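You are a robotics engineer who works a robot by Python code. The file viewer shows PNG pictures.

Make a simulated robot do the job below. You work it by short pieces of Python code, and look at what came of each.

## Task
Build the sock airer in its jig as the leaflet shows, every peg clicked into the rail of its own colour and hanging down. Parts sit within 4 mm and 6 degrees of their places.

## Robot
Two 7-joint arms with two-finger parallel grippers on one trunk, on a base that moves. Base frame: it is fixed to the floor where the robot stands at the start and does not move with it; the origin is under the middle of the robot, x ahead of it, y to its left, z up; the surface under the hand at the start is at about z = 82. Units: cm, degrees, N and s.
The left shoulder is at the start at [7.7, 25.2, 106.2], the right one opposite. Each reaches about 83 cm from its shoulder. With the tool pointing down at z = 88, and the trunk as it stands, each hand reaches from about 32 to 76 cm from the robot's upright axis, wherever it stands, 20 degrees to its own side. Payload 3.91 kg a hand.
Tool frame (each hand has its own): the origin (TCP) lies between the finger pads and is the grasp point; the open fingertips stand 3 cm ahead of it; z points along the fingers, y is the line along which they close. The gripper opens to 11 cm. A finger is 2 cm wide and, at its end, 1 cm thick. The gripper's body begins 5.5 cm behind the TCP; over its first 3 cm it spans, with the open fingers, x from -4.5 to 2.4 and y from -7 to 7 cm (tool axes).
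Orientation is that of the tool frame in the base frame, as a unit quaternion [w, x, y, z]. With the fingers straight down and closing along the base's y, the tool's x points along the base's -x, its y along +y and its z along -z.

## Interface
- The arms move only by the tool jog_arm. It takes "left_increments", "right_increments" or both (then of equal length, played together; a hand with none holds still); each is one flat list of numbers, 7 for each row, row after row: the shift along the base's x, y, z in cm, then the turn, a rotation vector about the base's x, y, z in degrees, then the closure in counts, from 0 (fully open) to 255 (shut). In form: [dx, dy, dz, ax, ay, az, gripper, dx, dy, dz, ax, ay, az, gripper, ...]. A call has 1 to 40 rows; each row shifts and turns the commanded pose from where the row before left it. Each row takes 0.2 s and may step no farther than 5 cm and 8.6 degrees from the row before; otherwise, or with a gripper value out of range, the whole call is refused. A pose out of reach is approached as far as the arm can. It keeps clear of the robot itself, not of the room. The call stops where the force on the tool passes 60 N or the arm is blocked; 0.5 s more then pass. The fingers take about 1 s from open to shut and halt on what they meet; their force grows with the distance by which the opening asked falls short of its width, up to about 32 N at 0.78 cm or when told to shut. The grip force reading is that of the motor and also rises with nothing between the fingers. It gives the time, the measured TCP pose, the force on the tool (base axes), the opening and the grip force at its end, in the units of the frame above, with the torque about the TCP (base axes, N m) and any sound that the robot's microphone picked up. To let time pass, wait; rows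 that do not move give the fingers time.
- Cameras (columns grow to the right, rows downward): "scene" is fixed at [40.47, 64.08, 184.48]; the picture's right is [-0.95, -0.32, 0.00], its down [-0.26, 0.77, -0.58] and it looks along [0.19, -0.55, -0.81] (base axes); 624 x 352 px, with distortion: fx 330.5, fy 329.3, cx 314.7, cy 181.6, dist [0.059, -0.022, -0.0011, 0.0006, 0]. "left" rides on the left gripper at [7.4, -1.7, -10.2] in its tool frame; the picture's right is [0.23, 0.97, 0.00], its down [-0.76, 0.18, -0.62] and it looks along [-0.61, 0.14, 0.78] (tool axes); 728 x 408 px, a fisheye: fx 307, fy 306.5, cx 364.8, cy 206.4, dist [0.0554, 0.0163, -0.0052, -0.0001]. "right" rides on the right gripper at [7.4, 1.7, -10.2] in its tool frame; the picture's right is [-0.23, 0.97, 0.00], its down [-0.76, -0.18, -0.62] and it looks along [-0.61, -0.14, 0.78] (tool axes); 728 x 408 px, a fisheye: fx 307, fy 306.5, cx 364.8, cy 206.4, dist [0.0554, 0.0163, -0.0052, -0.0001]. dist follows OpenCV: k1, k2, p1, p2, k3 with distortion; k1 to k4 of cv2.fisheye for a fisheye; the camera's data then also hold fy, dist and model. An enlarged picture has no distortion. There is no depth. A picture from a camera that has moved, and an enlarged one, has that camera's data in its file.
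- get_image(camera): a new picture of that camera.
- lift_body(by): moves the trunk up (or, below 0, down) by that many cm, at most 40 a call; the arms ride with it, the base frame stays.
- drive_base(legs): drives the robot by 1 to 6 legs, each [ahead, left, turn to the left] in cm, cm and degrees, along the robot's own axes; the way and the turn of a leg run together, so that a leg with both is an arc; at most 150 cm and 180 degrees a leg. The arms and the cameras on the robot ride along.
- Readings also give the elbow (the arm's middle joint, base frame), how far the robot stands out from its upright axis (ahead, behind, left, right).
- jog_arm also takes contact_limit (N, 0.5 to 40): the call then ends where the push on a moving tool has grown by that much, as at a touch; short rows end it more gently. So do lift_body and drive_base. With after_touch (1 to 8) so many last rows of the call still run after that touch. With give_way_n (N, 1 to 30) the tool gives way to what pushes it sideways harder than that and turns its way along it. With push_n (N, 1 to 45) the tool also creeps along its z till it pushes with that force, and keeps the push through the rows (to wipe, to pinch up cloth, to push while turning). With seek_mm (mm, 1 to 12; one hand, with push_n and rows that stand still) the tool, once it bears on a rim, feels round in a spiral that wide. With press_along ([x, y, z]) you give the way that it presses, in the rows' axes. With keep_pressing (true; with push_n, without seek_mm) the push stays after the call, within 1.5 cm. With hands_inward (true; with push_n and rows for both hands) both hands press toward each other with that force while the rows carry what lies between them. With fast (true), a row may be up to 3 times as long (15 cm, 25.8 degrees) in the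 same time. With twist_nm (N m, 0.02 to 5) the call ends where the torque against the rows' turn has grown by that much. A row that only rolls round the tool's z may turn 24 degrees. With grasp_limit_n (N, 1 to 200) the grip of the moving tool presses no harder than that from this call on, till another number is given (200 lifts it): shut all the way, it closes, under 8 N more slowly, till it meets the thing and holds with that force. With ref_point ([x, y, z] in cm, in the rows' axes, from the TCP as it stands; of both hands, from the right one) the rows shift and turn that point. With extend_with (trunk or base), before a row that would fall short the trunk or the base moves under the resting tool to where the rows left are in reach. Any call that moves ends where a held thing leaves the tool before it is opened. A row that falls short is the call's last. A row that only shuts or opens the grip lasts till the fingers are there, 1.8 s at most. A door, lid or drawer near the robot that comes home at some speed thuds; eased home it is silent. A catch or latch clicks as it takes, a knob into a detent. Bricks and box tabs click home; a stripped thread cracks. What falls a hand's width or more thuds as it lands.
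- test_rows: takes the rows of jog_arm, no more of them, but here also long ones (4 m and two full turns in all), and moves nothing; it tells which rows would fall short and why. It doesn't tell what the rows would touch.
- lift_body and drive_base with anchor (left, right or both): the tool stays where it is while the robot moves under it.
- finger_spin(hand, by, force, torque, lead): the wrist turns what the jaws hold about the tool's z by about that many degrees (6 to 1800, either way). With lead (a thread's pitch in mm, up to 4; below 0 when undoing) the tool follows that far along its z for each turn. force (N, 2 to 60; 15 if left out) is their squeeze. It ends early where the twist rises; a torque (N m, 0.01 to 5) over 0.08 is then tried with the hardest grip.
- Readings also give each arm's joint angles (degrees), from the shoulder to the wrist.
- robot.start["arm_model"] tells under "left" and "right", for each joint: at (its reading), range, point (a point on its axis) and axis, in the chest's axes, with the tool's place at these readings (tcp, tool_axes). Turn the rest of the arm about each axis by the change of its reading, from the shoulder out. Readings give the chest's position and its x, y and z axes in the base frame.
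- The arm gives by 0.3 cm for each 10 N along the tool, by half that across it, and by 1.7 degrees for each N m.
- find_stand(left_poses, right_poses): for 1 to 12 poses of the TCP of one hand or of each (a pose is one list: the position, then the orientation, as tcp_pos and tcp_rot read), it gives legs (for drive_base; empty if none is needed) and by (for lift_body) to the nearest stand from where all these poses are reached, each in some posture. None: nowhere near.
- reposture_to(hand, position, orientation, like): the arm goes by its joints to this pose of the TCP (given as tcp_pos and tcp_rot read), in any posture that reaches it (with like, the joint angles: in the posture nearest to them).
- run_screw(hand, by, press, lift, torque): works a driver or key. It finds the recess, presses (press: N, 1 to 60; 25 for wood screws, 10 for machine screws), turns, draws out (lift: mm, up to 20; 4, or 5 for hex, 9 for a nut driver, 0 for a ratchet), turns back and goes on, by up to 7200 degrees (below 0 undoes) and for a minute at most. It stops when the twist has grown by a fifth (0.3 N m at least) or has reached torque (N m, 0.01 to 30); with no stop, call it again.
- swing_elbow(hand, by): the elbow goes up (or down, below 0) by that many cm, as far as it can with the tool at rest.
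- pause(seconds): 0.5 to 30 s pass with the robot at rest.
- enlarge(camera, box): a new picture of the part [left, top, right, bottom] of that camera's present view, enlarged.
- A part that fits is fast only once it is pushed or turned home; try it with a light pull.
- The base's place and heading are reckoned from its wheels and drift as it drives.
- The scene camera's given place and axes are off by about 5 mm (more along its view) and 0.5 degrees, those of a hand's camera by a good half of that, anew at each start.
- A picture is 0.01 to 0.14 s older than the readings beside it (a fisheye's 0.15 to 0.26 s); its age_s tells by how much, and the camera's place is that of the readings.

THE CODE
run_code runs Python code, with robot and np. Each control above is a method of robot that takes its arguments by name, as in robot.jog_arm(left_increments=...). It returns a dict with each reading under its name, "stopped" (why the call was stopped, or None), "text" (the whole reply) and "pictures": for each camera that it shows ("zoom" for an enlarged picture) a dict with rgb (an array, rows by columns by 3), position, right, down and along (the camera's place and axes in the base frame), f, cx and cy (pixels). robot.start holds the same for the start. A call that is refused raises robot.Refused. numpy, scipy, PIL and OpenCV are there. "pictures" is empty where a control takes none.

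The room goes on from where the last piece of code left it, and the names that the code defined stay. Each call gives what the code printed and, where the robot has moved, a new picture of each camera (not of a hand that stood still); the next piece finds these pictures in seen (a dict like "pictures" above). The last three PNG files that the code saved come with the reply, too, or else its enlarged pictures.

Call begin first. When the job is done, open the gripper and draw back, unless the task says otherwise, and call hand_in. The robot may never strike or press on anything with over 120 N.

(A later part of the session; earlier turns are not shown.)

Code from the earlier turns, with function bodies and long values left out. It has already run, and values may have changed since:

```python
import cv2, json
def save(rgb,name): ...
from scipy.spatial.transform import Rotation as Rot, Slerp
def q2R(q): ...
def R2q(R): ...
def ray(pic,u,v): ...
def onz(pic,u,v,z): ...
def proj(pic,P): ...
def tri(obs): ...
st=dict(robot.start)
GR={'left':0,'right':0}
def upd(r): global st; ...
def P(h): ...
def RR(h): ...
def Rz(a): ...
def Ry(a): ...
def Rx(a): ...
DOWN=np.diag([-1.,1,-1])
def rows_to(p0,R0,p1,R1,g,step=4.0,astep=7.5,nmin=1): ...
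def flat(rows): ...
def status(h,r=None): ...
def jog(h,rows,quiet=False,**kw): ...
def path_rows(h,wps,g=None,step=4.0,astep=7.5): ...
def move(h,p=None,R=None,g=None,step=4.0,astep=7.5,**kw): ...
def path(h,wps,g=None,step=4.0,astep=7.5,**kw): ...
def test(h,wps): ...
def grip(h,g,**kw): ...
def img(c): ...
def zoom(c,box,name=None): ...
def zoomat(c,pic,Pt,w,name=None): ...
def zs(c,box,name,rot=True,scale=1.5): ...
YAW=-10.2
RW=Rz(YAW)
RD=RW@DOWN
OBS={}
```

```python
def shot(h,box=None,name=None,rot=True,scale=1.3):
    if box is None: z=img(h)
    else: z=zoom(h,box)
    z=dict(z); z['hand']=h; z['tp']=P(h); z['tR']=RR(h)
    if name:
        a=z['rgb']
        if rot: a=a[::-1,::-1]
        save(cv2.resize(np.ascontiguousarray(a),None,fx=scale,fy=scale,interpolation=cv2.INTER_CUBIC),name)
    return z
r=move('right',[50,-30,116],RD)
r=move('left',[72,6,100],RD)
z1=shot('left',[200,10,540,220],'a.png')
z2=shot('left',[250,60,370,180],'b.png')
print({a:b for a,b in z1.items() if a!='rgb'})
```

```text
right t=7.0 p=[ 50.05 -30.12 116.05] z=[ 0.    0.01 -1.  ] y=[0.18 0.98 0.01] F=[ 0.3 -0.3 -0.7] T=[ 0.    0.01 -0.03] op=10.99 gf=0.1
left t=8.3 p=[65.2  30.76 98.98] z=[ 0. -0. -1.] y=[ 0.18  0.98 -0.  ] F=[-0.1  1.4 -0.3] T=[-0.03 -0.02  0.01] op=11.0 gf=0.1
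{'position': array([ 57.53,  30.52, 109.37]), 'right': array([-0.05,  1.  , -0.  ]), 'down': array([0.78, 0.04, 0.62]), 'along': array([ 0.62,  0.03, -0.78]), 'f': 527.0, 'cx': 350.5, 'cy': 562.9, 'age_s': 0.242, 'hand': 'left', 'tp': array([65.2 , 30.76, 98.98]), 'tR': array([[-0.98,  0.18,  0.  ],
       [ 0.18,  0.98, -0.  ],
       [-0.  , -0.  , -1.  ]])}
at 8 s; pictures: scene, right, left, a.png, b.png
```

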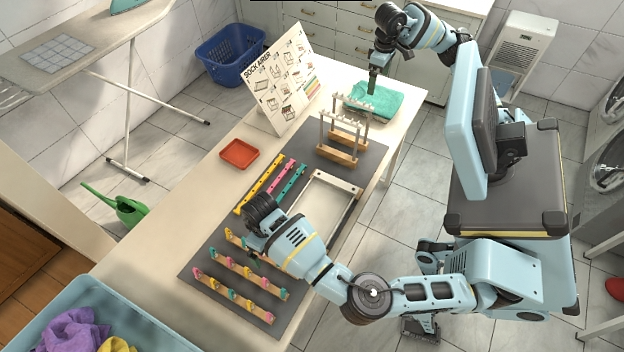

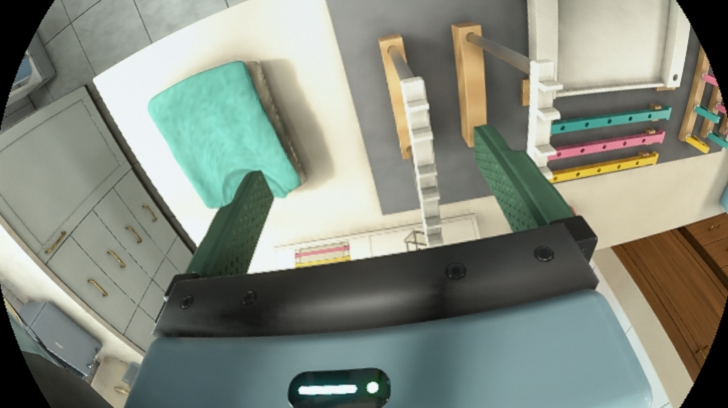

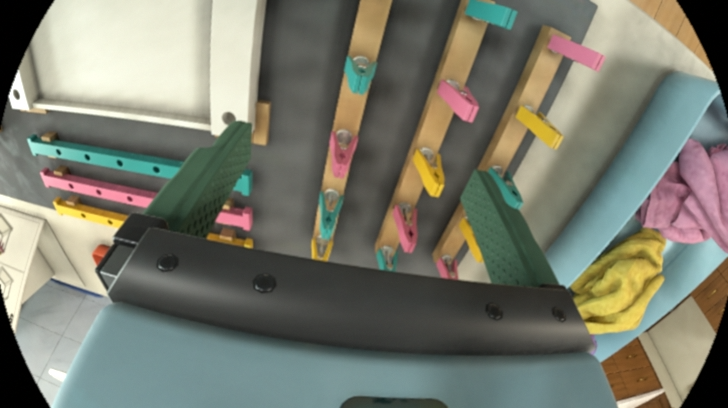

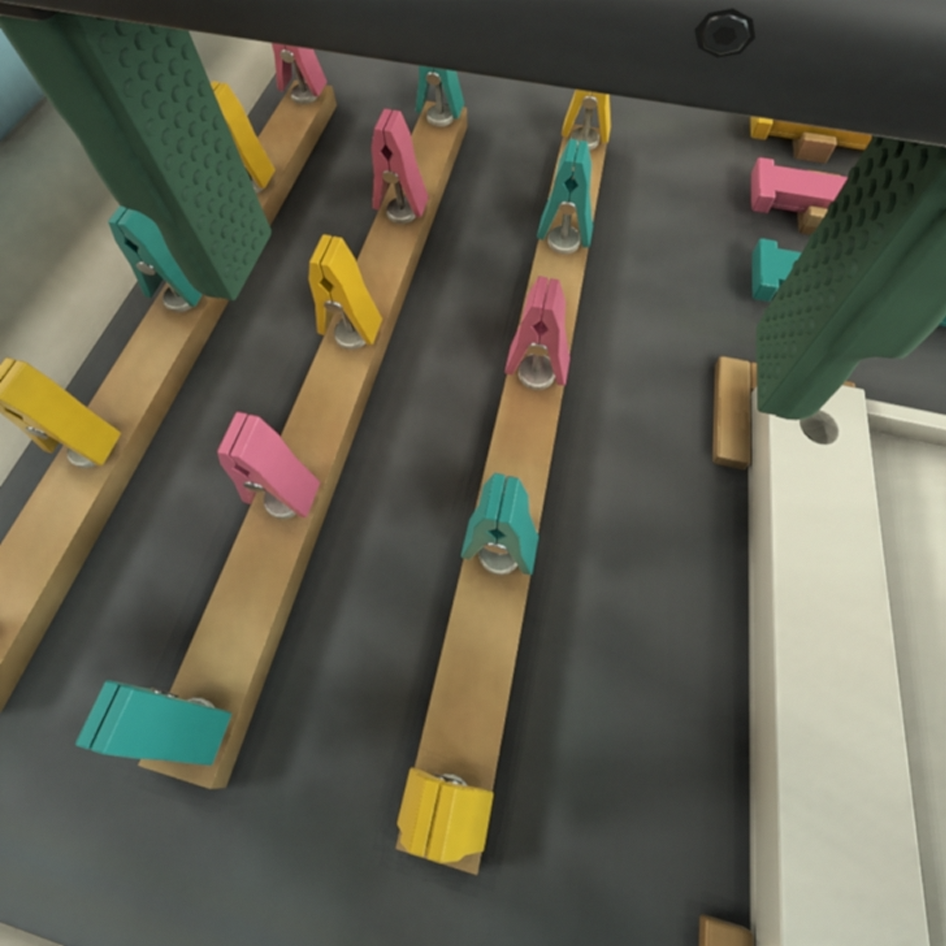

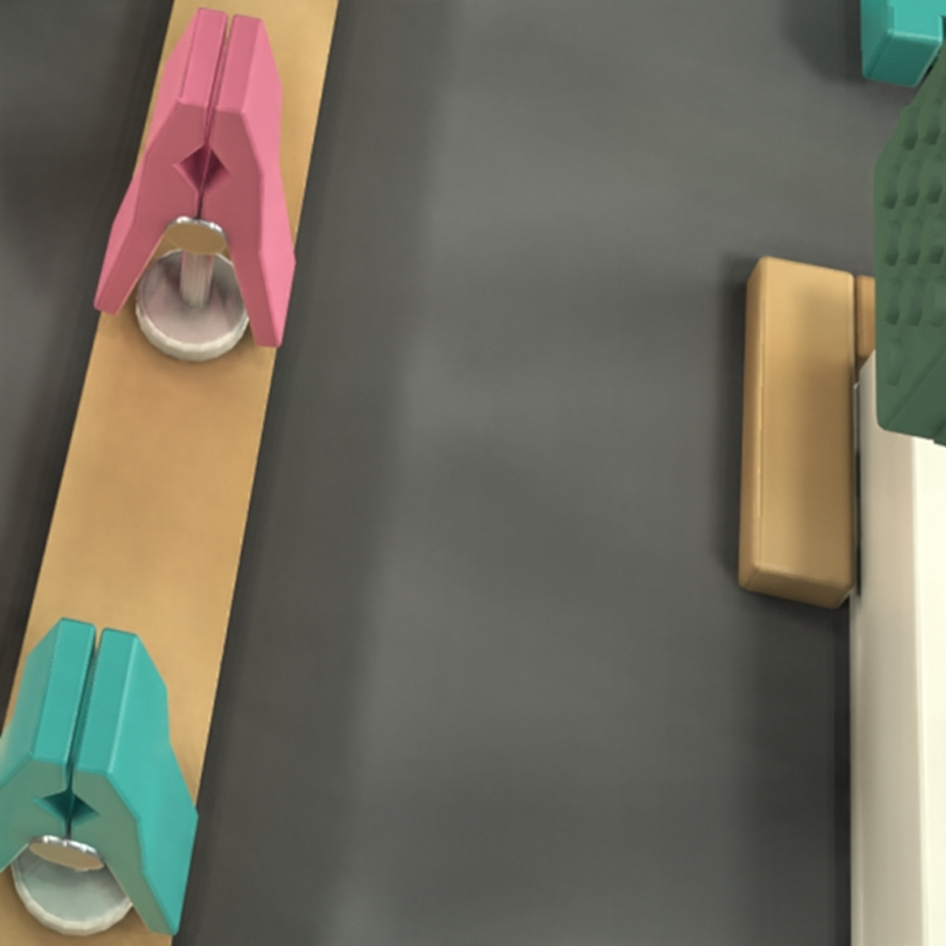

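```python
print(r['text'])
print(r.keys())
test('left',[([72,6,100],RD)])
q=R2q(RD)
for poses in ([[82,10,90],[80,-8,90],[58,45,90],[86,42,90],[58,8,105]],[[72,6,100],[58,8,110]]):
    print(robot.find_stand(left_poses=[list(p)+q for p in poses])['text'])
```

```text
time: 8.3
left_tcp_pos: [65.2, 30.76, 98.98]
left_tcp_rot: [0.002, 0.09, 0.996, -0.001]
left_wrist_force: [-0.1, 1.4, -0.3]
left_torque: [-0.03, -0.02, 0.01]
left_opening: 11.0
left_grip_force: 0.1
left_joint angles: [-44.8, 146.7, 89.1, 57.9, 95.8, -100.5, 14.9]
left_elbow: [36.58, 40.79, 112.13]
left hand out of reach, approached as far as the arm can: row 2 (row 2: joint 2 at its end (1 is at the shoulder); short by 2.4 cm and 0.0 degrees)
right_tcp_pos: [50.02, -30.22, 116.02]
right_tcp_rot: [0.001, 0.089, 0.996, 0.002]
right_wrist_force: [0.6, 0.3, 0.3]
right_torque: [-0.01, -0.02, 0.0]
right_opening: 10.99
right_grip_force: 0.1
right_joint angles: [158.5, 45.8, -91.6, 84.0, -65.9, 115.6, -126.3]
right_elbow: [28.22, -47.04, 120.75]
left joints allow a turn about the tool's z of: [180.0, -150.0]
trunk travel left (down, up): [-32.5, 18.9]
robot x, y, heading: [0.07, 0.07, -0.1]
stands out: [70.1, 31.2, 47.4, 53.8]
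chest position: [6.11, 0.1, 106.83]
chest axes: [[0.8427, 0.0, -0.5384], [0.0, 1.0, 0.0], [0.5384, 0.0, 0.8427]]
dict_keys(['stopped', 'text', 'time', 'left_tcp_pos', 'left_tcp_rot', 'left_wrist_force', 'left_torque', 'left_opening', 'left_grip_force', 'left_joint angles', 'left_elbow', 'left hand out of reach, approached as far as the arm can', 'right_tcp_pos', 'right_tcp_rot', 'right_wrist_force', 'right_torque', 'right_opening', 'right_grip_force', 'right_joint angles', 'right_elbow', "left joints allow a turn about the tool's z of", 'trunk travel left (down, up)', 'robot x, y, heading', 'stands out', 'chest position', 'chest axes', 'pictures'])
left hand would fall short: row 1 (row 1: joint 2 at its end (1 is at the shoulder); short by 25.7 cm and 0.0 degrees; no clear posture reaches the last pose from here; it does with the base 10.0 cm ahead and 0.0 to the left; it does with the tool turned by [-5.0, -30.0, 0.0] degrees about the base axes; with extend_with the robot looks for a place from which the rows are in reach)
legs: [[30.0, 0.0, 0.0]]
by: 0.0
legs: [[15.0, -15.0, 0.0]]
by: 0.0
at 8 s; pictures: scene
```

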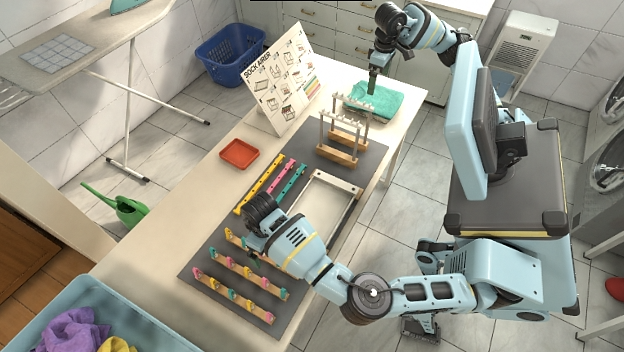

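```python
from scipy.optimize import least_squares
AM=robot.start['arm_model']
def chest():
    return np.array(st['chest position'],float),np.array(st['chest axes'],float).T
def rod(a,t):
    K=np.array([[0,-a[2],a[1]],[a[2],0,-a[0]],[-a[1],a[0],0]]); return np.eye(3)+np.sin(t)*K+(1-np.cos(t))*K@K
AMn={h:dict(at=np.array(AM[h]['at']),rng=np.array(AM[h]['range']),pt=np.array(AM[h]['point']),ax=np.array([np.array(a)/np.linalg.norm(a) for a in AM[h]['axis']]),tcp=np.array(AM[h]['tcp']),tR=np.array(AM[h]['tool_axes']).T) for h in('left','right')}
def fk(h,q,ch=None,full=False):
    m=AMn[h]; c,C=ch if ch is not None else chest()
    R=C.copy(); t=c.copy(); pts=[];axs=[]
    for i in range(7):
        pts.append(R@m['pt'][i]+t); axs.append(R@m['ax'][i])
        Ri=rod(m['ax'][i],np.radians(q[i]-m['at'][i])); ti=m['pt'][i]-Ri@m['pt'][i]
        t=R@ti+t; R=R@Ri
    if full: return R@m['tcp']+t,R@m['tR'],np.array(pts),np.array(axs)
    return R@m['tcp']+t,R@m['tR']
def Q(h): return np.array(st[h+'_joint angles'],float)
def ik(h,p,R,q0,ch=None,iters=80,marg=3):
    m=AMn[h]; lo=m['rng'][:,0]+marg; hi=m['rng'][:,1]-marg; q=np.clip(np.array(q0,float),lo,hi); mid=(lo+hi)/2; half=(hi-lo)/2
    for it in range(iters):
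        pp,Rp,pts,axs=fk(h,q,ch,True)
        e=np.r_[np.array(p)-pp,20*Rot.from_matrix(R@Rp.T).as_rotvec()]
        J=np.vstack([np.cross(axs,pp-pts).T,20*axs.T])
        u=(q-mid)/half; g=-u**7*0.3 if it<iters-10 else np.zeros(7)
        w=np.ones(7)
        for k in range(2):
            Jw=J*w; Ji=Jw.T@np.linalg.inv(Jw@Jw.T+0.5*np.eye(6))
            dq=Ji@e+(np.eye(7)-Ji@Jw)@(g*w); dq*=w
            bad=((q<=lo+1e-6)&(dq<0))|((q>=hi-1e-6)&(dq>0))
            if not bad.any(): break
            w[bad]=0
        n=np.abs(dq).max(); 
        if n>0.3: dq*=0.3/n
        q=np.clip(q+np.degrees(dq),lo,hi)
    pp,Rp=fk(h,q,ch); err=np.linalg.norm(np.r_[np.array(p)-pp,20*Rot.from_matrix(R@Rp.T).as_rotvec()])
    mg=np.min(np.minimum(q-m['rng'][:,0],m['rng'][:,1]-q))
    return q,err,mg
def iks(h,p,R,ch=None,n=20):
    m=AMn[h]; out=[]; rs=np.random.RandomState(0)
    for k in range(n):
        q,e,mg=ik(h,p,R,rs.uniform(m['rng'][:,0],m['rng'][:,1]),ch)
        if e<0.3 and not any(np.abs(q-o[0]).max()<15 for o in out): out.append((q,mg,fk(h,q,ch,True)[2][3]))
    return sorted(out,key=lambda o:-o[1])
for h in('left','right'): print(fk(h,Q(h))[0],P(h))
def status(h,r=None):
    s=f"{h} t={st['time']:.1f} p={P(h)} z={RR(h)[:,2]} y={RR(h)[:,1]} F={np.array(st[h+'_wrist_force'])} T={np.array(st[h+'_torque'])} op={st[h+'_opening']} gf={st[h+'_grip_force']} q={np.round(Q(h)).astype(int).tolist()}"
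    print(s)
    if r is not None: extra(r)
KNOWN=set(robot.start.keys())
def extra(r):
    if r.get('stopped'): print('   STOP:',r['stopped'])
    for ln in r['text'].split('\n'):
        k=ln.split(':')[0]
        if k not in KNOWN and 'joints allow' not in k: print('   >>',ln)
def short(r): return any('out of reach' in k for k in r)
def jog(h,rows,quiet=False,**kw):
    r=None
    for i in range(0,len(rows),40):
        r=upd(robot.jog_arm(**{h+'_increments':flat(rows[i:i+40])},**kw))
        if r['stopped'] or short(r): break
        if i+40<len(rows): extra(r)
    GR[h]=rows[-1][6]
    if not quiet: status(h,r)
    else: extra(r)
    return r
move('left',[55,38,110],RD)
r=upd(robot.lift_body(by=8)); extra(r); print(chest(),st['trunk travel left (down, up)'],st['stands out']); status('left'); status('right')
```

```text
[65.17 30.98 99.16] [65.2  30.76 98.98]
[ 49.99 -30.12 116.12] [ 50.02 -30.22 116.02]
left t=9.7 p=[ 55.17  38.19 109.99] z=[ 0. -0. -1.] y=[ 0.18  0.98 -0.  ] F=[ 0.   0.4 -0.5] T=[-0.04  0.02  0.  ] op=11.0 gf=0.0 q=[-21, 131, 72, 75, 110, -106, 15]
(array([  4.67,  -0.04, 114.44]), array([[ 0.89,  0.  ,  0.45],
       [ 0.  ,  1.  ,  0.  ],
       [-0.45,  0.  ,  0.89]])) [-40.0, 11.5] [59.9, 29.1, 53.3, 53.0]
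left t=11.2 p=[ 55.22  38.08 118.07] z=[-0. -0. -1.] y=[ 0.18  0.98 -0.  ] F=[-0.1 -0.4  0.4] T=[-0.03  0.    0.03] op=11.0 gf=0.2 q=[-16, 138, 49, 71, 123, -97, 8]
right t=11.2 p=[ 49.85 -30.06 123.77] z=[-0.01  0.   -1.  ] y=[0.18 0.98 0.  ] F=[ 0.7  0.8 -0.1] T=[-0.03  0.   -0.02] op=10.99 gf=0.0 q=[153, 44, -93, 81, -66, 115, -128]
at 11 s; pictures: scene, right, left
```

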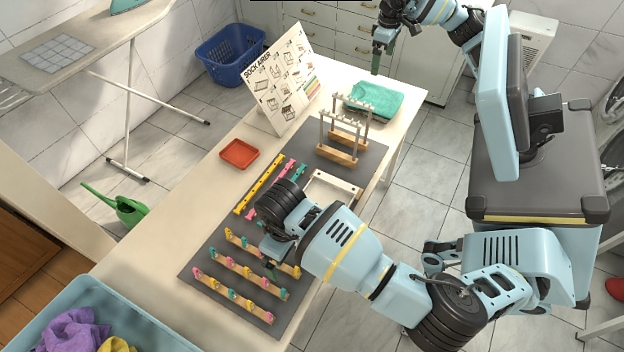

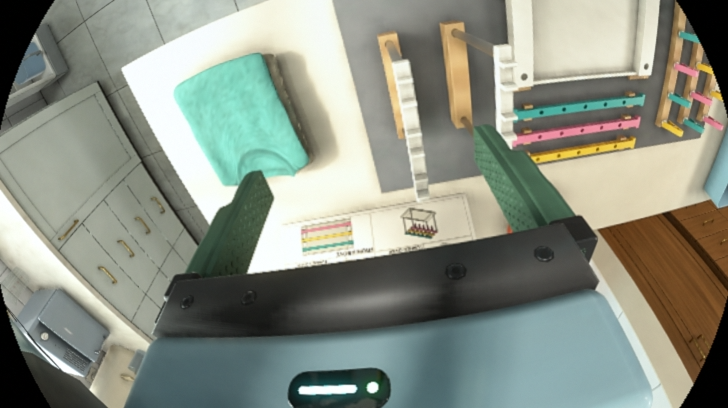

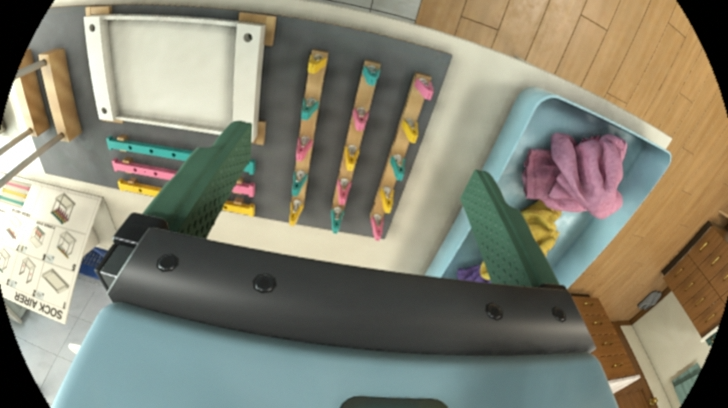

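```python
r=path('left',[([50,38,116],Rz(-90)@DOWN),([48,36,114],Rz(-150)@DOWN)])
OBS['lb']=shot('left')
zs('scene',[340,170,620,350],'a.png',rot=False,scale=1.5)
```

```text
left t=15.5 p=[ 47.97  35.93 114.04] z=[ 0. -0. -1.] y=[ 0.5  -0.86  0.  ] F=[ 0.4 -0.1  0. ] T=[0.02 0.02 0.01] op=11.0 gf=0.1 q=[-19, 123, 63, 96, 114, -99, -114]
at 16 s; pictures: scene, left, a.png
```

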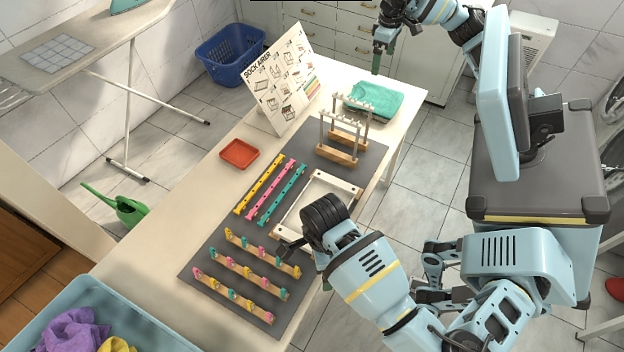

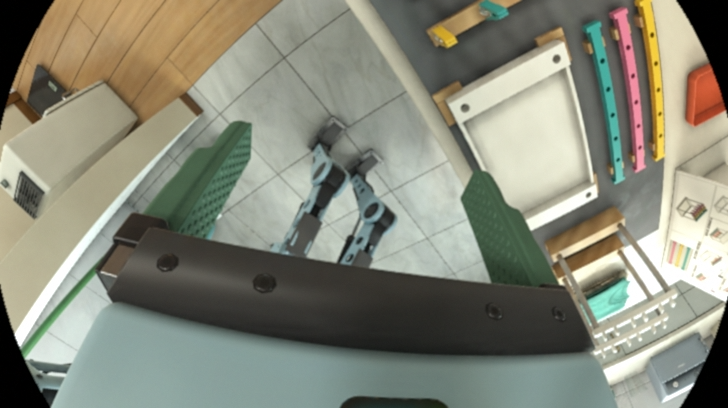

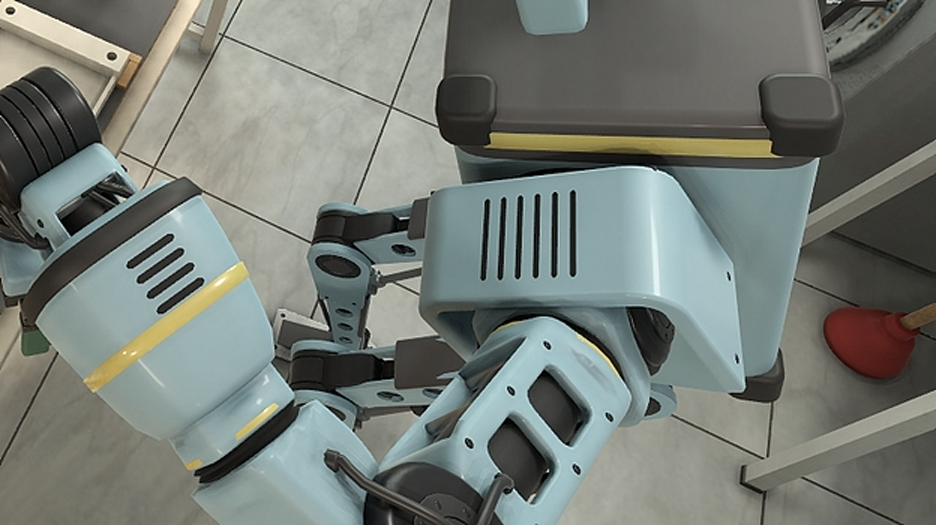

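```python
def stand(dx,dy,hd,z):
    x=np.interp(z,[100,107.25,114.44,126],[7.2,6.04,4.67,2.2]); t=np.interp(z,[100,107.25,114.44,126],[37.8,32.3,26.7,17.7])
    return np.array([dx,dy,0])+Rz(hd)@np.array([x,0,z]),Rz(hd)@Ry(t)
def best(h,p,R,ch,seeds):
    b=(9,0)
    for s in seeds:
        q,e,mg=ik(h,p,R,s,ch,iters=50)
        if e<0.3 and (b[0]>0.3 or mg>b[1]): b=(e,mg)
        elif e<b[0] and b[0]>0.3: b=(e,mg)
    return 'm%d'%b[1] if b[0]<0.3 else 'X%.0f'%b[0]
SL=[[135,35,-90+180,80,60,100,0],[130,30,-90,80,110,-100,0],[-20,130,70,75,110,-100,15],[130,30,90,80,-110,-100,0]]
SR=[[153,44,-93,81,-66,105,-128],[120,30,-90,80,-66,100,-40],[120,30,-90,80,110,-100,40]]
for h,pp in (('left',[75,20,92]),('right',[58,-10,104])):
    for o in iks(h,pp,RD,stand(22,5,-10,114),n=12): print(h,np.round(o[0]),round(o[1]),o[2])
```

```text
left [ 120.   49.  -97.  107.  -90.   85. -122.] 30 [ 60.64  47.16 113.81]
left [118.  49. -95. 107.  90. -86.  58.] 29 [ 60.62  47.2  113.33]
left [-41. 136.  57. 107. 101. -69.  56.] 11 [ 60.62  45.31 121.25]
right [136.  30. -92. 121. -72.  88. -90.] 23 [ 49.81 -39.76 123.08]
at 16 s; pictures: none, as the robot has not moved
```

```python
SL=[[120,49,-97,107,90,-86,58],[120,49,-97,107,-90,85,-122],[120,49,-97,107,90,-86,-30],[120,49,-97,107,-90,85,60]]
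SR=[[136,30,-92,121,-72,88,-90],[136,30,-92,121,108,-88,90],[136,30,-92,121,-72,88,0]]
RP=Rz(YAW-90)@DOWN
for s in [(20,5,-10,114),(26,5,-10,114),(26,10,-10,114),(26,5,-10,120),(28,8,-10,120),(26,5,-10,108)]:
    ch=stand(*s)
    print(s,'Lpeg',[best('left',p,RP,ch,SL) for p in ([57,32,89],[60,47,89],[86,42,89],[86,42,97],[83,27,97])],
      'Lrail',[best('left',p,RP,ch,SL) for p in ([81,-7,90],[81,-7,98],[85,11,95],[71,-5,95])],
      'Rend',[best('right',p,RD,ch,SR) for p in ([56,-27,104],[56,-27,110],[56,-6,104],[61,21,104],[61,21,110])],
      'Lend',[best('left',p,RD,ch,SL) for p in ([58,-17,104],[58,-17,110],[61,21,104],[58,8,110])])
```

```text
(20, 5, -10, 114) Lpeg ['m3', 'm18', 'm31', 'm24', 'm26'] Lrail ['m18', 'm18', 'm29', 'm29'] Rend ['m19', 'm14', 'm26', 'X5', 'X4'] Lend ['m11', 'm10', 'm14', 'm21']
(26, 5, -10, 114) Lpeg ['X4', 'm8', 'm31', 'm23', 'm26'] Lrail ['m25', 'm25', 'm28', 'm30'] Rend ['m9', 'm12', 'm15', 'X3', 'X4'] Lend ['m9', 'm9', 'm3', 'm16']
(26, 10, -10, 114) Lpeg ['X5', 'm3', 'm31', 'm24', 'm27'] Lrail ['m15', 'm15', 'm28', 'm24'] Rend ['m12', 'm9', 'm11', 'm8', 'm8'] Lend ['X2', 'X2', 'm6', 'm23']
(26, 5, -10, 120) Lpeg ['X2', 'm13', 'm38', 'm30', 'm31'] Lrail ['m23', 'm24', 'm32', 'm32'] Rend ['m8', 'm11', 'm14', 'X4', 'X4'] Lend ['m9', 'm9', 'm3', 'm13']
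(28, 8, -10, 120) Lpeg ['X4', 'm7', 'm37', 'm30', 'm31'] Lrail ['m18', 'm20', 'm32', 'm27'] Rend ['m6', 'm9', 'm8', 'm4', 'm5'] Lend ['m3', 'm3', 'X1', 'm14']
(26, 5, -10, 108) Lpeg ['X6', 'm6', 'm24', 'm15', 'm19'] Lrail ['m26', 'm22', 'm26', 'm26'] Rend ['m11', 'm5', 'm18', 'X3', 'X2'] Lend ['m9', 'm9', 'm7', 'm15']
at 16 s; pictures: none, as the robot has not moved
```

```python
move('left',[50,38,118],DOWN)
pL=[50,32,120]
sol=iks('left',pL,DOWN,n=12)
for o in sol: print(np.round(o[0]),round(o[1]),o[2])
q,e,mg=ik('left',pL,DOWN,SL[0]); print(q,e,mg)
try:
    r=upd(robot.reposture_to(hand='left',position=pL,orientation=R2q(DOWN),like=[float(x) for x in q])); status('left',r)
except robot.Refused as ex: print('refused',ex)
```

```text
left t=19.9 p=[ 50.06  38.17 118.05] z=[-0.  0. -1.] y=[-0.  1.  0.] F=[-0.2  0.  -0.3] T=[ 0.03  0.   -0.01] op=11.0 gf=0.1 q=[-7, 132, 45, 85, 124, -96, 25]
[ -13.  135.   59.   86.  -57.  100. -146.] 12 [ 23.87  46.86 132.05]
[-12. 136.  57.  86. 124. -99.  34.] 11 [ 23.66  46.69 132.43]
[ 153.   48.  -99.   86.  -67.  110. -140.] 5 [ 26.35  48.11 127.46]
[ 153.13   48.31  -99.17   85.9   113.16 -109.58   39.68] 2.962623502581761e-14 5.421397514943877
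left t=26.8 p=[ 50.03  31.92 120.01] z=[ 0.  0. -1.] y=[0. 1. 0.] F=[ 0.2  0.3 -0.7] T=[0.01 0.   0.02] op=11.0 gf=0.1 q=[155, 48, -101, 86, 114, -109, 39]
at 27 s; pictures: scene, left
```

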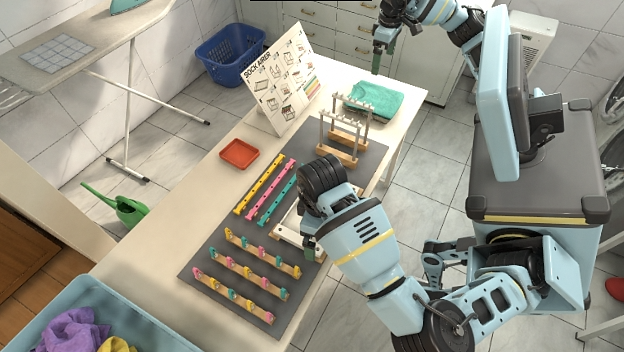

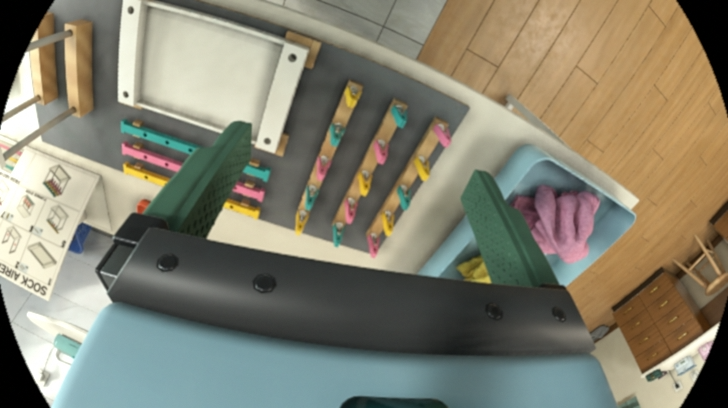

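```python
r=upd(robot.drive_base(legs=[[18,5,-10]])); extra(r); print(st['robot x, y, heading'],chest()); status('left'); status('right')
r=move('left',[74,8,102],RD)
z1=shot('left',[200,10,540,220],'a.png')
```

```text
[18.53, 3.25, -9.7] (array([ 23.13,   2.52, 114.46]), array([[ 0.88,  0.17,  0.45],
       [-0.15,  0.99, -0.08],
       [-0.45,  0.  ,  0.89]]))
left t=29.0 p=[ 73.31  26.47 120.08] z=[ 0.01 -0.   -1.  ] y=[0.17 0.99 0.  ] F=[-0.4  0.2 -0.5] T=[-0.02 -0.04  0.01] op=11.0 gf=0.0 q=[154, 48, -101, 86, 114, -109, 39]
right t=29.0 p=[ 62.42 -34.78 124.05] z=[-0.  0. -1.] y=[0.34 0.94 0.  ] F=[-1.1 -0.4 -0.1] T=[-0.01  0.01  0.  ] op=10.99 gf=0.2 q=[152, 44, -92, 81, -67, 116, -128]
left t=30.9 p=[ 74.1    8.03 101.91] z=[ 0.  0. -1.] y=[0.18 0.98 0.  ] F=[-0.1  0.4 -0.3] T=[ 0.    0.03 -0.01] op=11.0 gf=0.1 q=[136, 29, -105, 90, 107, -85, 58]
at 31 s; pictures: scene, right, left, a.png
```

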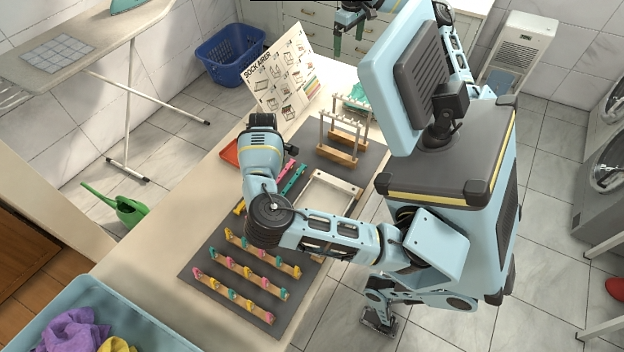

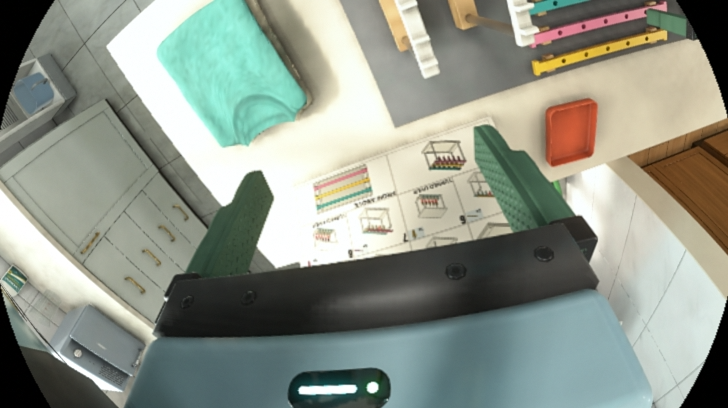

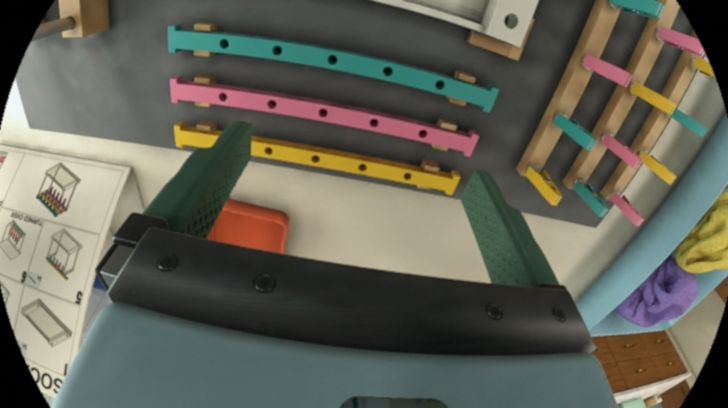

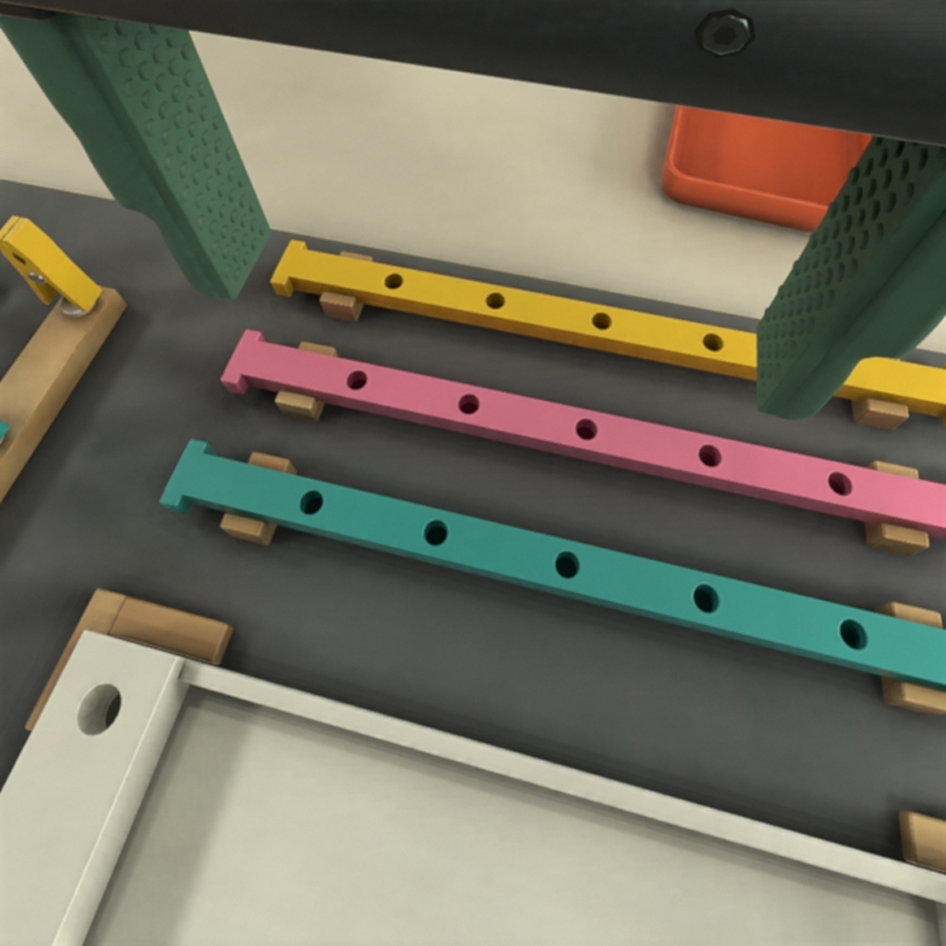

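```python
from scipy.ndimage import map_coordinates, gaussian_filter
CAL={'left':np.zeros(6),'right':np.zeros(6)}
def cor(pic,cal=None):
    if 'hand' not in pic: return pic
    c=CAL[pic['hand']] if cal is None else cal
    tR=pic['tR']; D=tR@Rot.from_rotvec(c[3:6],degrees=True).as_matrix()@tR.T
    o=dict(pic); o['position']=np.array(pic['position'])+tR@c[:3]
    for k in('right','down','along'): o[k]=D@np.array(pic[k])
    return o
def sample(pic,Pts):
    uv=proj(pic,Pts.reshape(-1,3)); a=pic['rgb'].astype(np.float32)
    return np.stack([map_coordinates(a[...,k],[uv[:,1],uv[:,0]],order=1,cval=-1) for k in range(3)],-1).reshape(Pts.shape[:-1]+(3,))
def circ(pic,c,r0,search=0.5,rr=(0.7,1.3)):
    pc=cor(pic); c=np.array(c,float); th=np.linspace(0,2*np.pi,48,endpoint=False); U=np.stack([np.cos(th),np.sin(th),0*th],1)
    res=0.02; n=int((search+r0*1.6)/res); g=np.arange(-n,n+1)*res
    X,Y=np.meshgrid(g,g,indexing='ij'); A=sample(pc,np.stack([X+c[0],Y+c[1],0*X+c[2]],-1))
    if (A<0).any(): return None
    A=gaussian_filter(A.mean(-1),1.0); A=np.log(A+15)
    gx,gy=np.gradient(A)
    k=int(r0*1.3/res); kk=np.arange(-k,k+1)*res; KX,KY=np.meshgrid(kk,kk,indexing='ij'); KR=np.hypot(KX,KY)+1e-9; w=np.exp(-((KR-r0)/0.04)**2)
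    S=cv2.filter2D(gx,-1,w*KX/KR)+cv2.filter2D(gy,-1,w*KY/KR); S[(np.abs(X)>search)|(np.abs(Y)>search)]=-1e9
    i,j=np.unravel_index(S.argmax(),S.shape); cc=np.array([g[i],g[j]])
    rs=np.arange(r0*rr[0],r0*rr[1],0.005)
    pts=cc+rs[None,:,None]*U[:,None,:2]
    pr=map_coordinates(np.exp(A),[(pts[...,0]-g[0])/res,(pts[...,1]-g[0])/res],order=3)
    d=np.gradient(pr,axis=1); m=d.argmax(1); st_=d.max(1); e=cc+rs[m][:,None]*U[:,:2]
    ok=(m>0)&(m<len(rs)-1)&(st_>0.15*np.median(st_))
    if ok.sum()<30: return None
    f=least_squares(lambda x:np.hypot(*(e[ok]-x[:2]).T)-x[2],[cc[0],cc[1],r0],loss='cauchy',f_scale=0.01)
    C=c+np.r_[f.x[:2],0]
    return dict(P=C,r=f.x[2],rms=np.median(np.abs(f.fun)),uv=proj(pc,C)[0],con=np.median(st_))
def zoompts(h,Pts,pad=18,minw=60):
    f=shot(h); uv=proj(cor(f),Pts); lo=uv.min(0)-pad; hi=uv.max(0)+pad
    c=(lo+hi)/2; w=np.maximum(hi-lo,minw); lo=np.maximum(c-w/2,0); hi=np.minimum(c+w/2,[727,407])
    return shot(h,[lo[0],lo[1],hi[0],hi[1]])
# first guess from z1
sc_=1.3
def unrot(u,v,s=1.3,N=728): return (N-1-((u+0.5)/s-0.5),N-1-((v+0.5)/s-0.5))
g={'teal':[(311,502),(436,533),(567,565),(706,599),(853,634)],'pink':[(357,380),(469,404),(586,429),(710,456),(840,484)],'yellow':[(394,281),(495,301),(602,321),(713,343)]}
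H0={}
for k,l in g.items():
    H0[k]=[onz(z1,*unrot(u,v),83.6) for u,v in l]
H0['yellow'].append(2*H0['yellow'][3]-H0['yellow'][2])
for k in H0: print(k,np.array(H0[k]).round(2).tolist())
print(circ(z1,H0['teal'][2],0.4))
HALL=np.array(H0['teal']+H0['pink']+H0['yellow'])
VL=[]
def calview(h,store):
    upd(robot.pause(seconds=0.5))
    store.append([zoompts(h,HALL[[0,1,2,5,6,7,10,11,12]]),zoompts(h,HALL[[2,3,4,7,8,9,12,13,14]])])
calview('left',VL)
for p,R in [([78,6,96],RD),([80,10,102],Rz(-55)@DOWN),([77,4,98],Rz(-100)@DOWN),([74,6,104],Rz(-145)@DOWN),([76,8,98],Rz(-100)@Ry(-20)@DOWN),([76,8,100],Rz(-10)@Ry(-25)@DOWN),([78,8,100],Rz(45)@DOWN),([78,6,100],Rz(80)@DOWN)]:
    r=move('left',p,R); calview('left',VL)
```

```text
teal [[74.31, 15.27, 83.6], [73.39, 10.16, 83.6], [72.51, 5.09, 83.6], [71.62, 0.01, 83.6], [70.76, -5.07, 83.6]]
pink [[79.59, 14.31, 83.6], [78.7, 9.23, 83.6], [77.82, 4.17, 83.6], [76.92, -0.93, 83.6], [76.02, -6.01, 83.6]]
yellow [[84.89, 13.37, 83.6], [83.97, 8.33, 83.6], [83.11, 3.21, 83.6], [82.19, -1.86, 83.6], [81.26, -6.93, 83.6]]
{'P': array([72.53,  5.1 , 83.6 ]), 'r': np.float64(0.4521958759080048), 'rms': np.float64(0.004447642246933142), 'uv': array([291.07, 293.13]), 'con': np.float32(4.052805)}
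left t=32.9 p=[78.2   5.79 96.06] z=[-0. -0. -1.] y=[ 0.18  0.98 -0.  ] F=[ 0.1 -0.5 -0.7] T=[-0.04  0.    0.03] op=11.0 gf=0.1 q=[130, 22, -108, 78, 105, -80, 52]
left t=35.0 p=[ 79.72  10.05 101.67] z=[-0. -0. -1.] y=[ 0.82  0.58 -0.  ] F=[-0.1 -0.3 -0.7] T=[-0.01 -0.01  0.01] op=11.0 gf=0.1 q=[131, 27, -102, 77, 104, -88, 3]
left t=37.9 p=[77.03  4.25 98.35] z=[ 0.    0.01 -1.  ] y=[ 0.98 -0.17 -0.  ] F=[ 0.8 -0.2  0.3] T=[0.02 0.01 0.04] op=11.0 gf=0.0 q=[126, 22, -99, 79, 99, -86, -34]
left t=40.2 p=[ 74.22   6.08 104.1 ] z=[-0.01 -0.   -1.  ] y=[ 0.57 -0.82 -0.  ] F=[-0.2 -0.4  0.1] T=[ 0.01  0.01 -0.02] op=11.0 gf=0.1 q=[130, 26, -94, 87, 102, -92, -75]
left t=42.6 p=[75.97  7.71 97.81] z=[-0.05 -0.34 -0.94] y=[ 0.99 -0.17  0.  ] F=[0.5 0.3 0.1] T=[-0.02  0.   -0.01] op=11.0 gf=0.1 q=[119, 38, -92, 90, 104, -74, -39]
left t=46.1 p=[ 75.85   8.05 100.14] z=[ 0.42 -0.08 -0.9 ] y=[ 0.17  0.98 -0.  ] F=[-0.3  0.4 -0.2] T=[ 0.01  0.03 -0.03] op=11.0 gf=0.2 q=[129, 36, -100, 108, 75, -77, 74]
left t=48.8 p=[ 77.87   8.06 100.01] z=[-0.  0. -1.] y=[-0.71  0.7   0.  ] F=[-0.3 -0.5 -0.1] T=[-0.04  0.   -0.01] op=11.0 gf=0.1 q=[126, 27, -96, 80, 98, -90, 108]
left t=50.6 p=[ 78.09   6.11 100.11] z=[-0.  0. -1.] y=[-0.98  0.17  0.  ] F=[ 0.6  0.8 -0.2] T=[ 0.01 -0.01 -0.01] op=11.0 gf=0.1 q=[127, 24, -97, 78, 100, -89, 144]
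at 51 s; pictures: scene, left, 095_zoom.png, 099_zoom.png, 101_zoom.png
```

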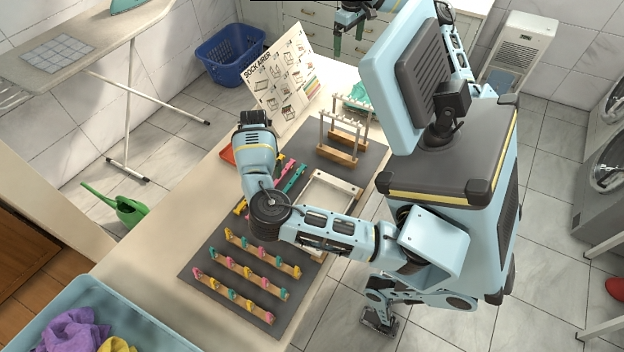

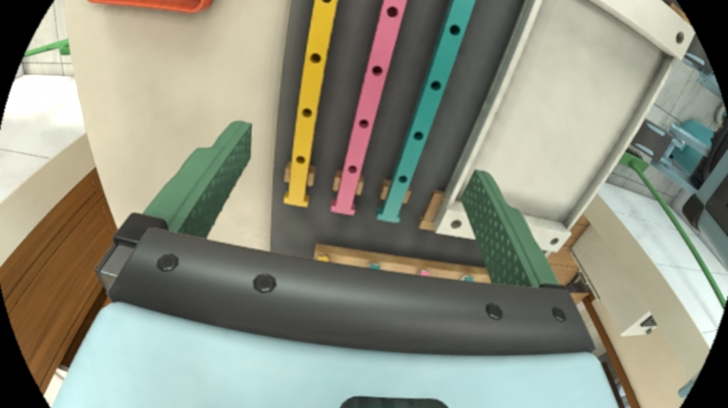

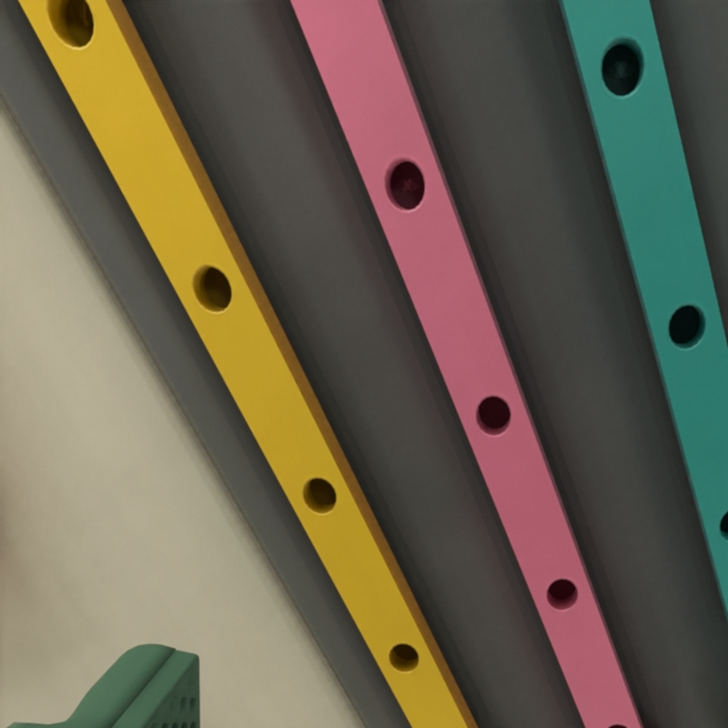

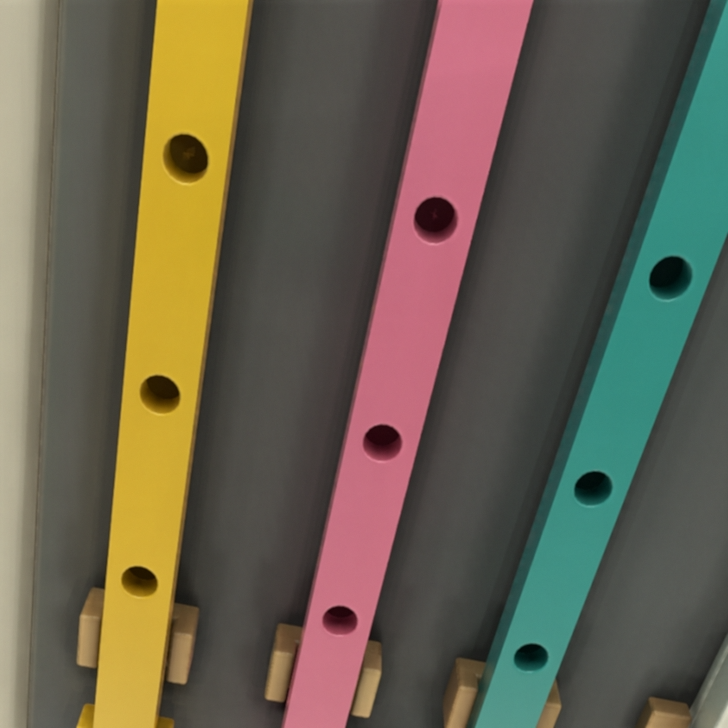

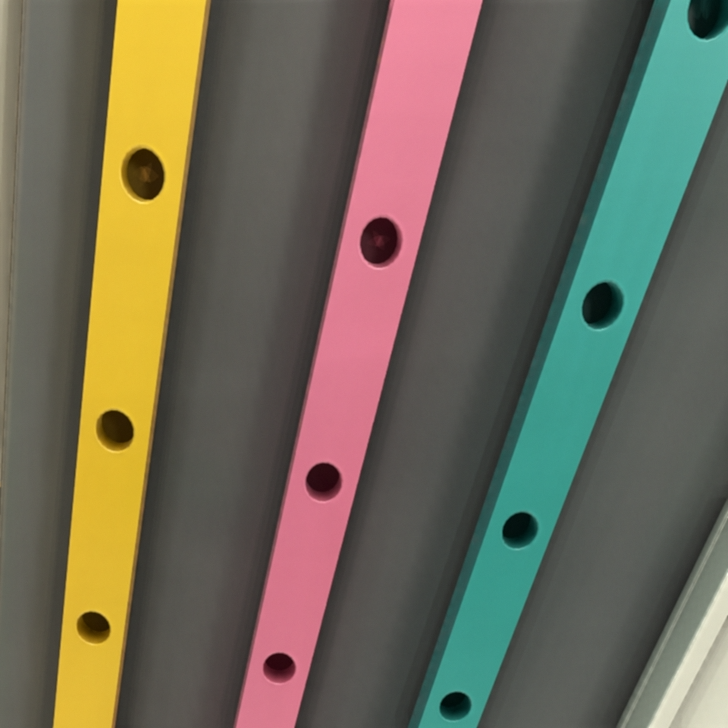

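```python
def collect(V,Hs,r0=0.45,search=0.8):
    ob=[]
    for vi,zz in enumerate(V):
        for z in zz:
            for j,c in enumerate(Hs):
                try: f=circ(z,c,r0,search)
                except Exception as ex: f=None
                if f and f['rms']<0.012 and abs(f['r']-r0)<0.07 and f['con']>0.8: ob.append((vi,z,j,f['uv'],f))
    return ob
def bundle(ob,Hs,h,nv,pv=0.03,fixH=False):
    n=len(Hs)
    groups={}
    for vi,z,j,uv,f in ob: groups.setdefault(id(z),[vi,z,[],[]]); groups[id(z)][2].append(j); groups[id(z)][3].append(uv)
    def res(x):
        Hh=Hs if fixH else np.c_[x[6:6+2*n].reshape(n,2),np.full(n,x[6+2*n])]
        dv=x[7+2*n:].reshape(nv,6); out=[]
        for vi,z,js,uvs in groups.values():
            pc=cor(z,x[:6]); pc['position']=pc['position']+dv[vi,:3]
            D=Rot.from_rotvec(dv[vi,3:],degrees=True).as_matrix()
            for k in('right','down','along'): pc[k]=D@pc[k]
            dist=np.linalg.norm(Hh[js]-pc['position'],axis=1)
            out.append(((proj(pc,Hh[js])-np.array(uvs))*dist[:,None]/pc['f']).ravel()/0.015)
        out.append(dv[:,:3].ravel()/pv); out.append(dv[:,3:].ravel()/0.08); out.append(x[:3]/0.4); out.append(x[3:6]/0.4)
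        return np.concatenate(out)
    x0=np.r_[CAL[h],Hs[:,:2].ravel(),Hs[0,2],np.zeros(6*nv)]
    f=least_squares(res,x0,loss='soft_l1'); x=f.x
    print('cal',x[:6],'z',x[6+2*n],'rms',np.sqrt(np.mean(f.fun[:2*len(ob)]**2))*0.015); print(x[7+2*n:].reshape(nv,6))
    return x[:6],np.c_[x[6:6+2*n].reshape(n,2),np.full(n,x[6+2*n])]
ob=collect(VL,HALL); print(len(ob),[sum(o[0]==i for o in ob) for i in range(len(VL))])
CAL['left'],HALL=bundle(ob,HALL,'left',len(VL))
ob=collect(VL,HALL,search=0.3); print(len(ob),np.median([o[4]['r'] for o in ob]))
CAL['left'],HALL=bundle(ob,HALL,'left',len(VL)); print(HALL)
save(np.zeros((8,8,3)),'a.png')
```

```text
122 [17, 15, 16, 15, 14, 2, 12, 14, 17]
cal [ 0.01  0.07  0.08 -0.01 -0.08  0.2 ] z 85.40162640473616 rms 0.005500029675012541
[[-0.01 -0.01 -0.02 -0.05  0.05  0.  ]
 [ 0.03  0.   -0.01  0.05 -0.03 -0.01]
 [ 0.01  0.    0.02 -0.03 -0.04 -0.01]
 [ 0.   -0.01  0.13 -0.05 -0.04 -0.04]
 [ 0.01 -0.01 -0.1   0.03 -0.05  0.02]
 [-0.04  0.01 -0.01  0.04  0.09 -0.02]
 [ 0.01  0.02  0.02  0.04 -0.07  0.01]
 [-0.03 -0.04 -0.02 -0.14  0.08  0.06]
 [ 0.01  0.01  0.02  0.05 -0.04 -0.03]]
145 0.43051004827791106
cal [ 0.02  0.07  0.1  -0.04 -0.09  0.27] z 85.408366595812 rms 0.00396938570912796
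[[-0.01 -0.   -0.01 -0.05  0.04 -0.  ]
 [ 0.03  0.01 -0.01  0.05 -0.04 -0.01]
 [ 0.01  0.    0.03 -0.03 -0.05 -0.02]
 [ 0.   -0.01  0.14 -0.03 -0.05 -0.05]
 [ 0.01 -0.   -0.09  0.05 -0.06  0.01]
 [-0.06  0.01 -0.03  0.03  0.05  0.03]
 [ 0.    0.02  0.02  0.02 -0.08  0.01]
 [-0.03 -0.05 -0.02 -0.12  0.06  0.06]
 [ 0.01  0.01  0.02  0.05 -0.05 -0.04]]
[[73.84 14.73 85.41]
 [72.99 10.   85.41]
 [72.15  5.27 85.41]
 [71.3   0.54 85.41]
 [70.45 -4.19 85.41]
 [78.77 13.84 85.41]
 [77.92  9.11 85.41]
 [77.07  4.38 85.41]
 [76.22 -0.34 85.41]
 [75.37 -5.07 85.41]
 [83.69 12.95 85.41]
 [82.84  8.23 85.41]
 [81.99  3.5  85.41]
 [81.14 -1.23 85.41]
 [80.29 -5.96 85.41]]
at 51 s; pictures: a.png
```

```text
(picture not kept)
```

```python
def W(a,b,z): return O+a*EX+b*EY+np.array([0,0,z])
d=HALL[0]+HALL[5]+HALL[10]-HALL[4]-HALL[9]-HALL[14]; YAW=-np.degrees(np.arctan2(d[0],d[1])); print(YAW)
RW=Rz(YAW); EX,EY=RW[:,0],RW[:,1]; EZ=np.array([0,0,1.]); RD=RW@DOWN
O=np.r_[HALL[2][:2],0]-14.3*EX
def toW(p): 
    p=np.array(p,float)-O; return np.stack([p@EX,p@EY,p[...,2]],-1)
def TD(yaw=0,pitch=0): return Rz(YAW+yaw)@Ry(-pitch)@DOWN
BH=np.array([W(a,b,85.6) for a in(-7.2,7.2) for b in(-13.4,13.4)])
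VB=[];VE=[]
for p,R in [(W(8,2,108),TD(0)),(W(4,-4,108),TD(-45)),(W(3,0,102),TD(-90,10)),(W(7,-4,112),TD(-100,20))]:
    r=move('left',p,R); upd(robot.pause(seconds=0.5))
    VB.append([zoompts('left',BH[[i]],pad=45) for i in range(4)]+[shot('left')])
    VE.append(zoompts('left',np.array([W(a,b,z) for a in(-9,12) for b in(-23,-34) for z in(84,105)]),pad=5))
save(VE[2]['rgb'],'a.png'); save(VE[3]['rgb'],'b.png');
for v in VB:
    for i in range(4):
        f=circ(v[i],BH[i],0.6,1.5); print(i,None if f is None else (toW(f['P']),round(f['r'],2),round(f['rms'],3)),end='; ')
    print()
```

```text
-10.181698499681145
left t=53.8 p=[ 66.49   8.26 107.93] z=[ 0. -0. -1.] y=[ 0.18  0.98 -0.  ] F=[ 0.5 -0.1  0.3] T=[-0.04 -0.02  0.06] op=11.0 gf=0.0 q=[130, 34, -86, 105, 104, -98, 73]
Traceback (most recent call last):
  File "code19", line 13, in <module>
    VB.append([zoompts('left',BH[[i]],pad=45) for i in range(4)]+[shot('left')])
               ~~~~~~~^^^^^^^^^^^^^^^^^^^^^^^
  File "code17", line 36, in zoompts
    return shot(h,[lo[0],lo[1],hi[0],hi[1]])
  File "code9", line 4, in shot
    else: z=zoom(h,box)
            ~~~~^^^^^^^
  File "code4", line 57, in zoom
    z=robot.enlarge(camera=c,box=[int(round(b)) for b in box])['pictures']['zoom']
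      ~~~~~~~~~~~~~^^^^^^^^^^^^^^^^^^^^^^^^^^^^^^^^^^^^^^^^^^^
Refused: -62 is not a number from 0 to 408
at 54 s; pictures: scene, left
```

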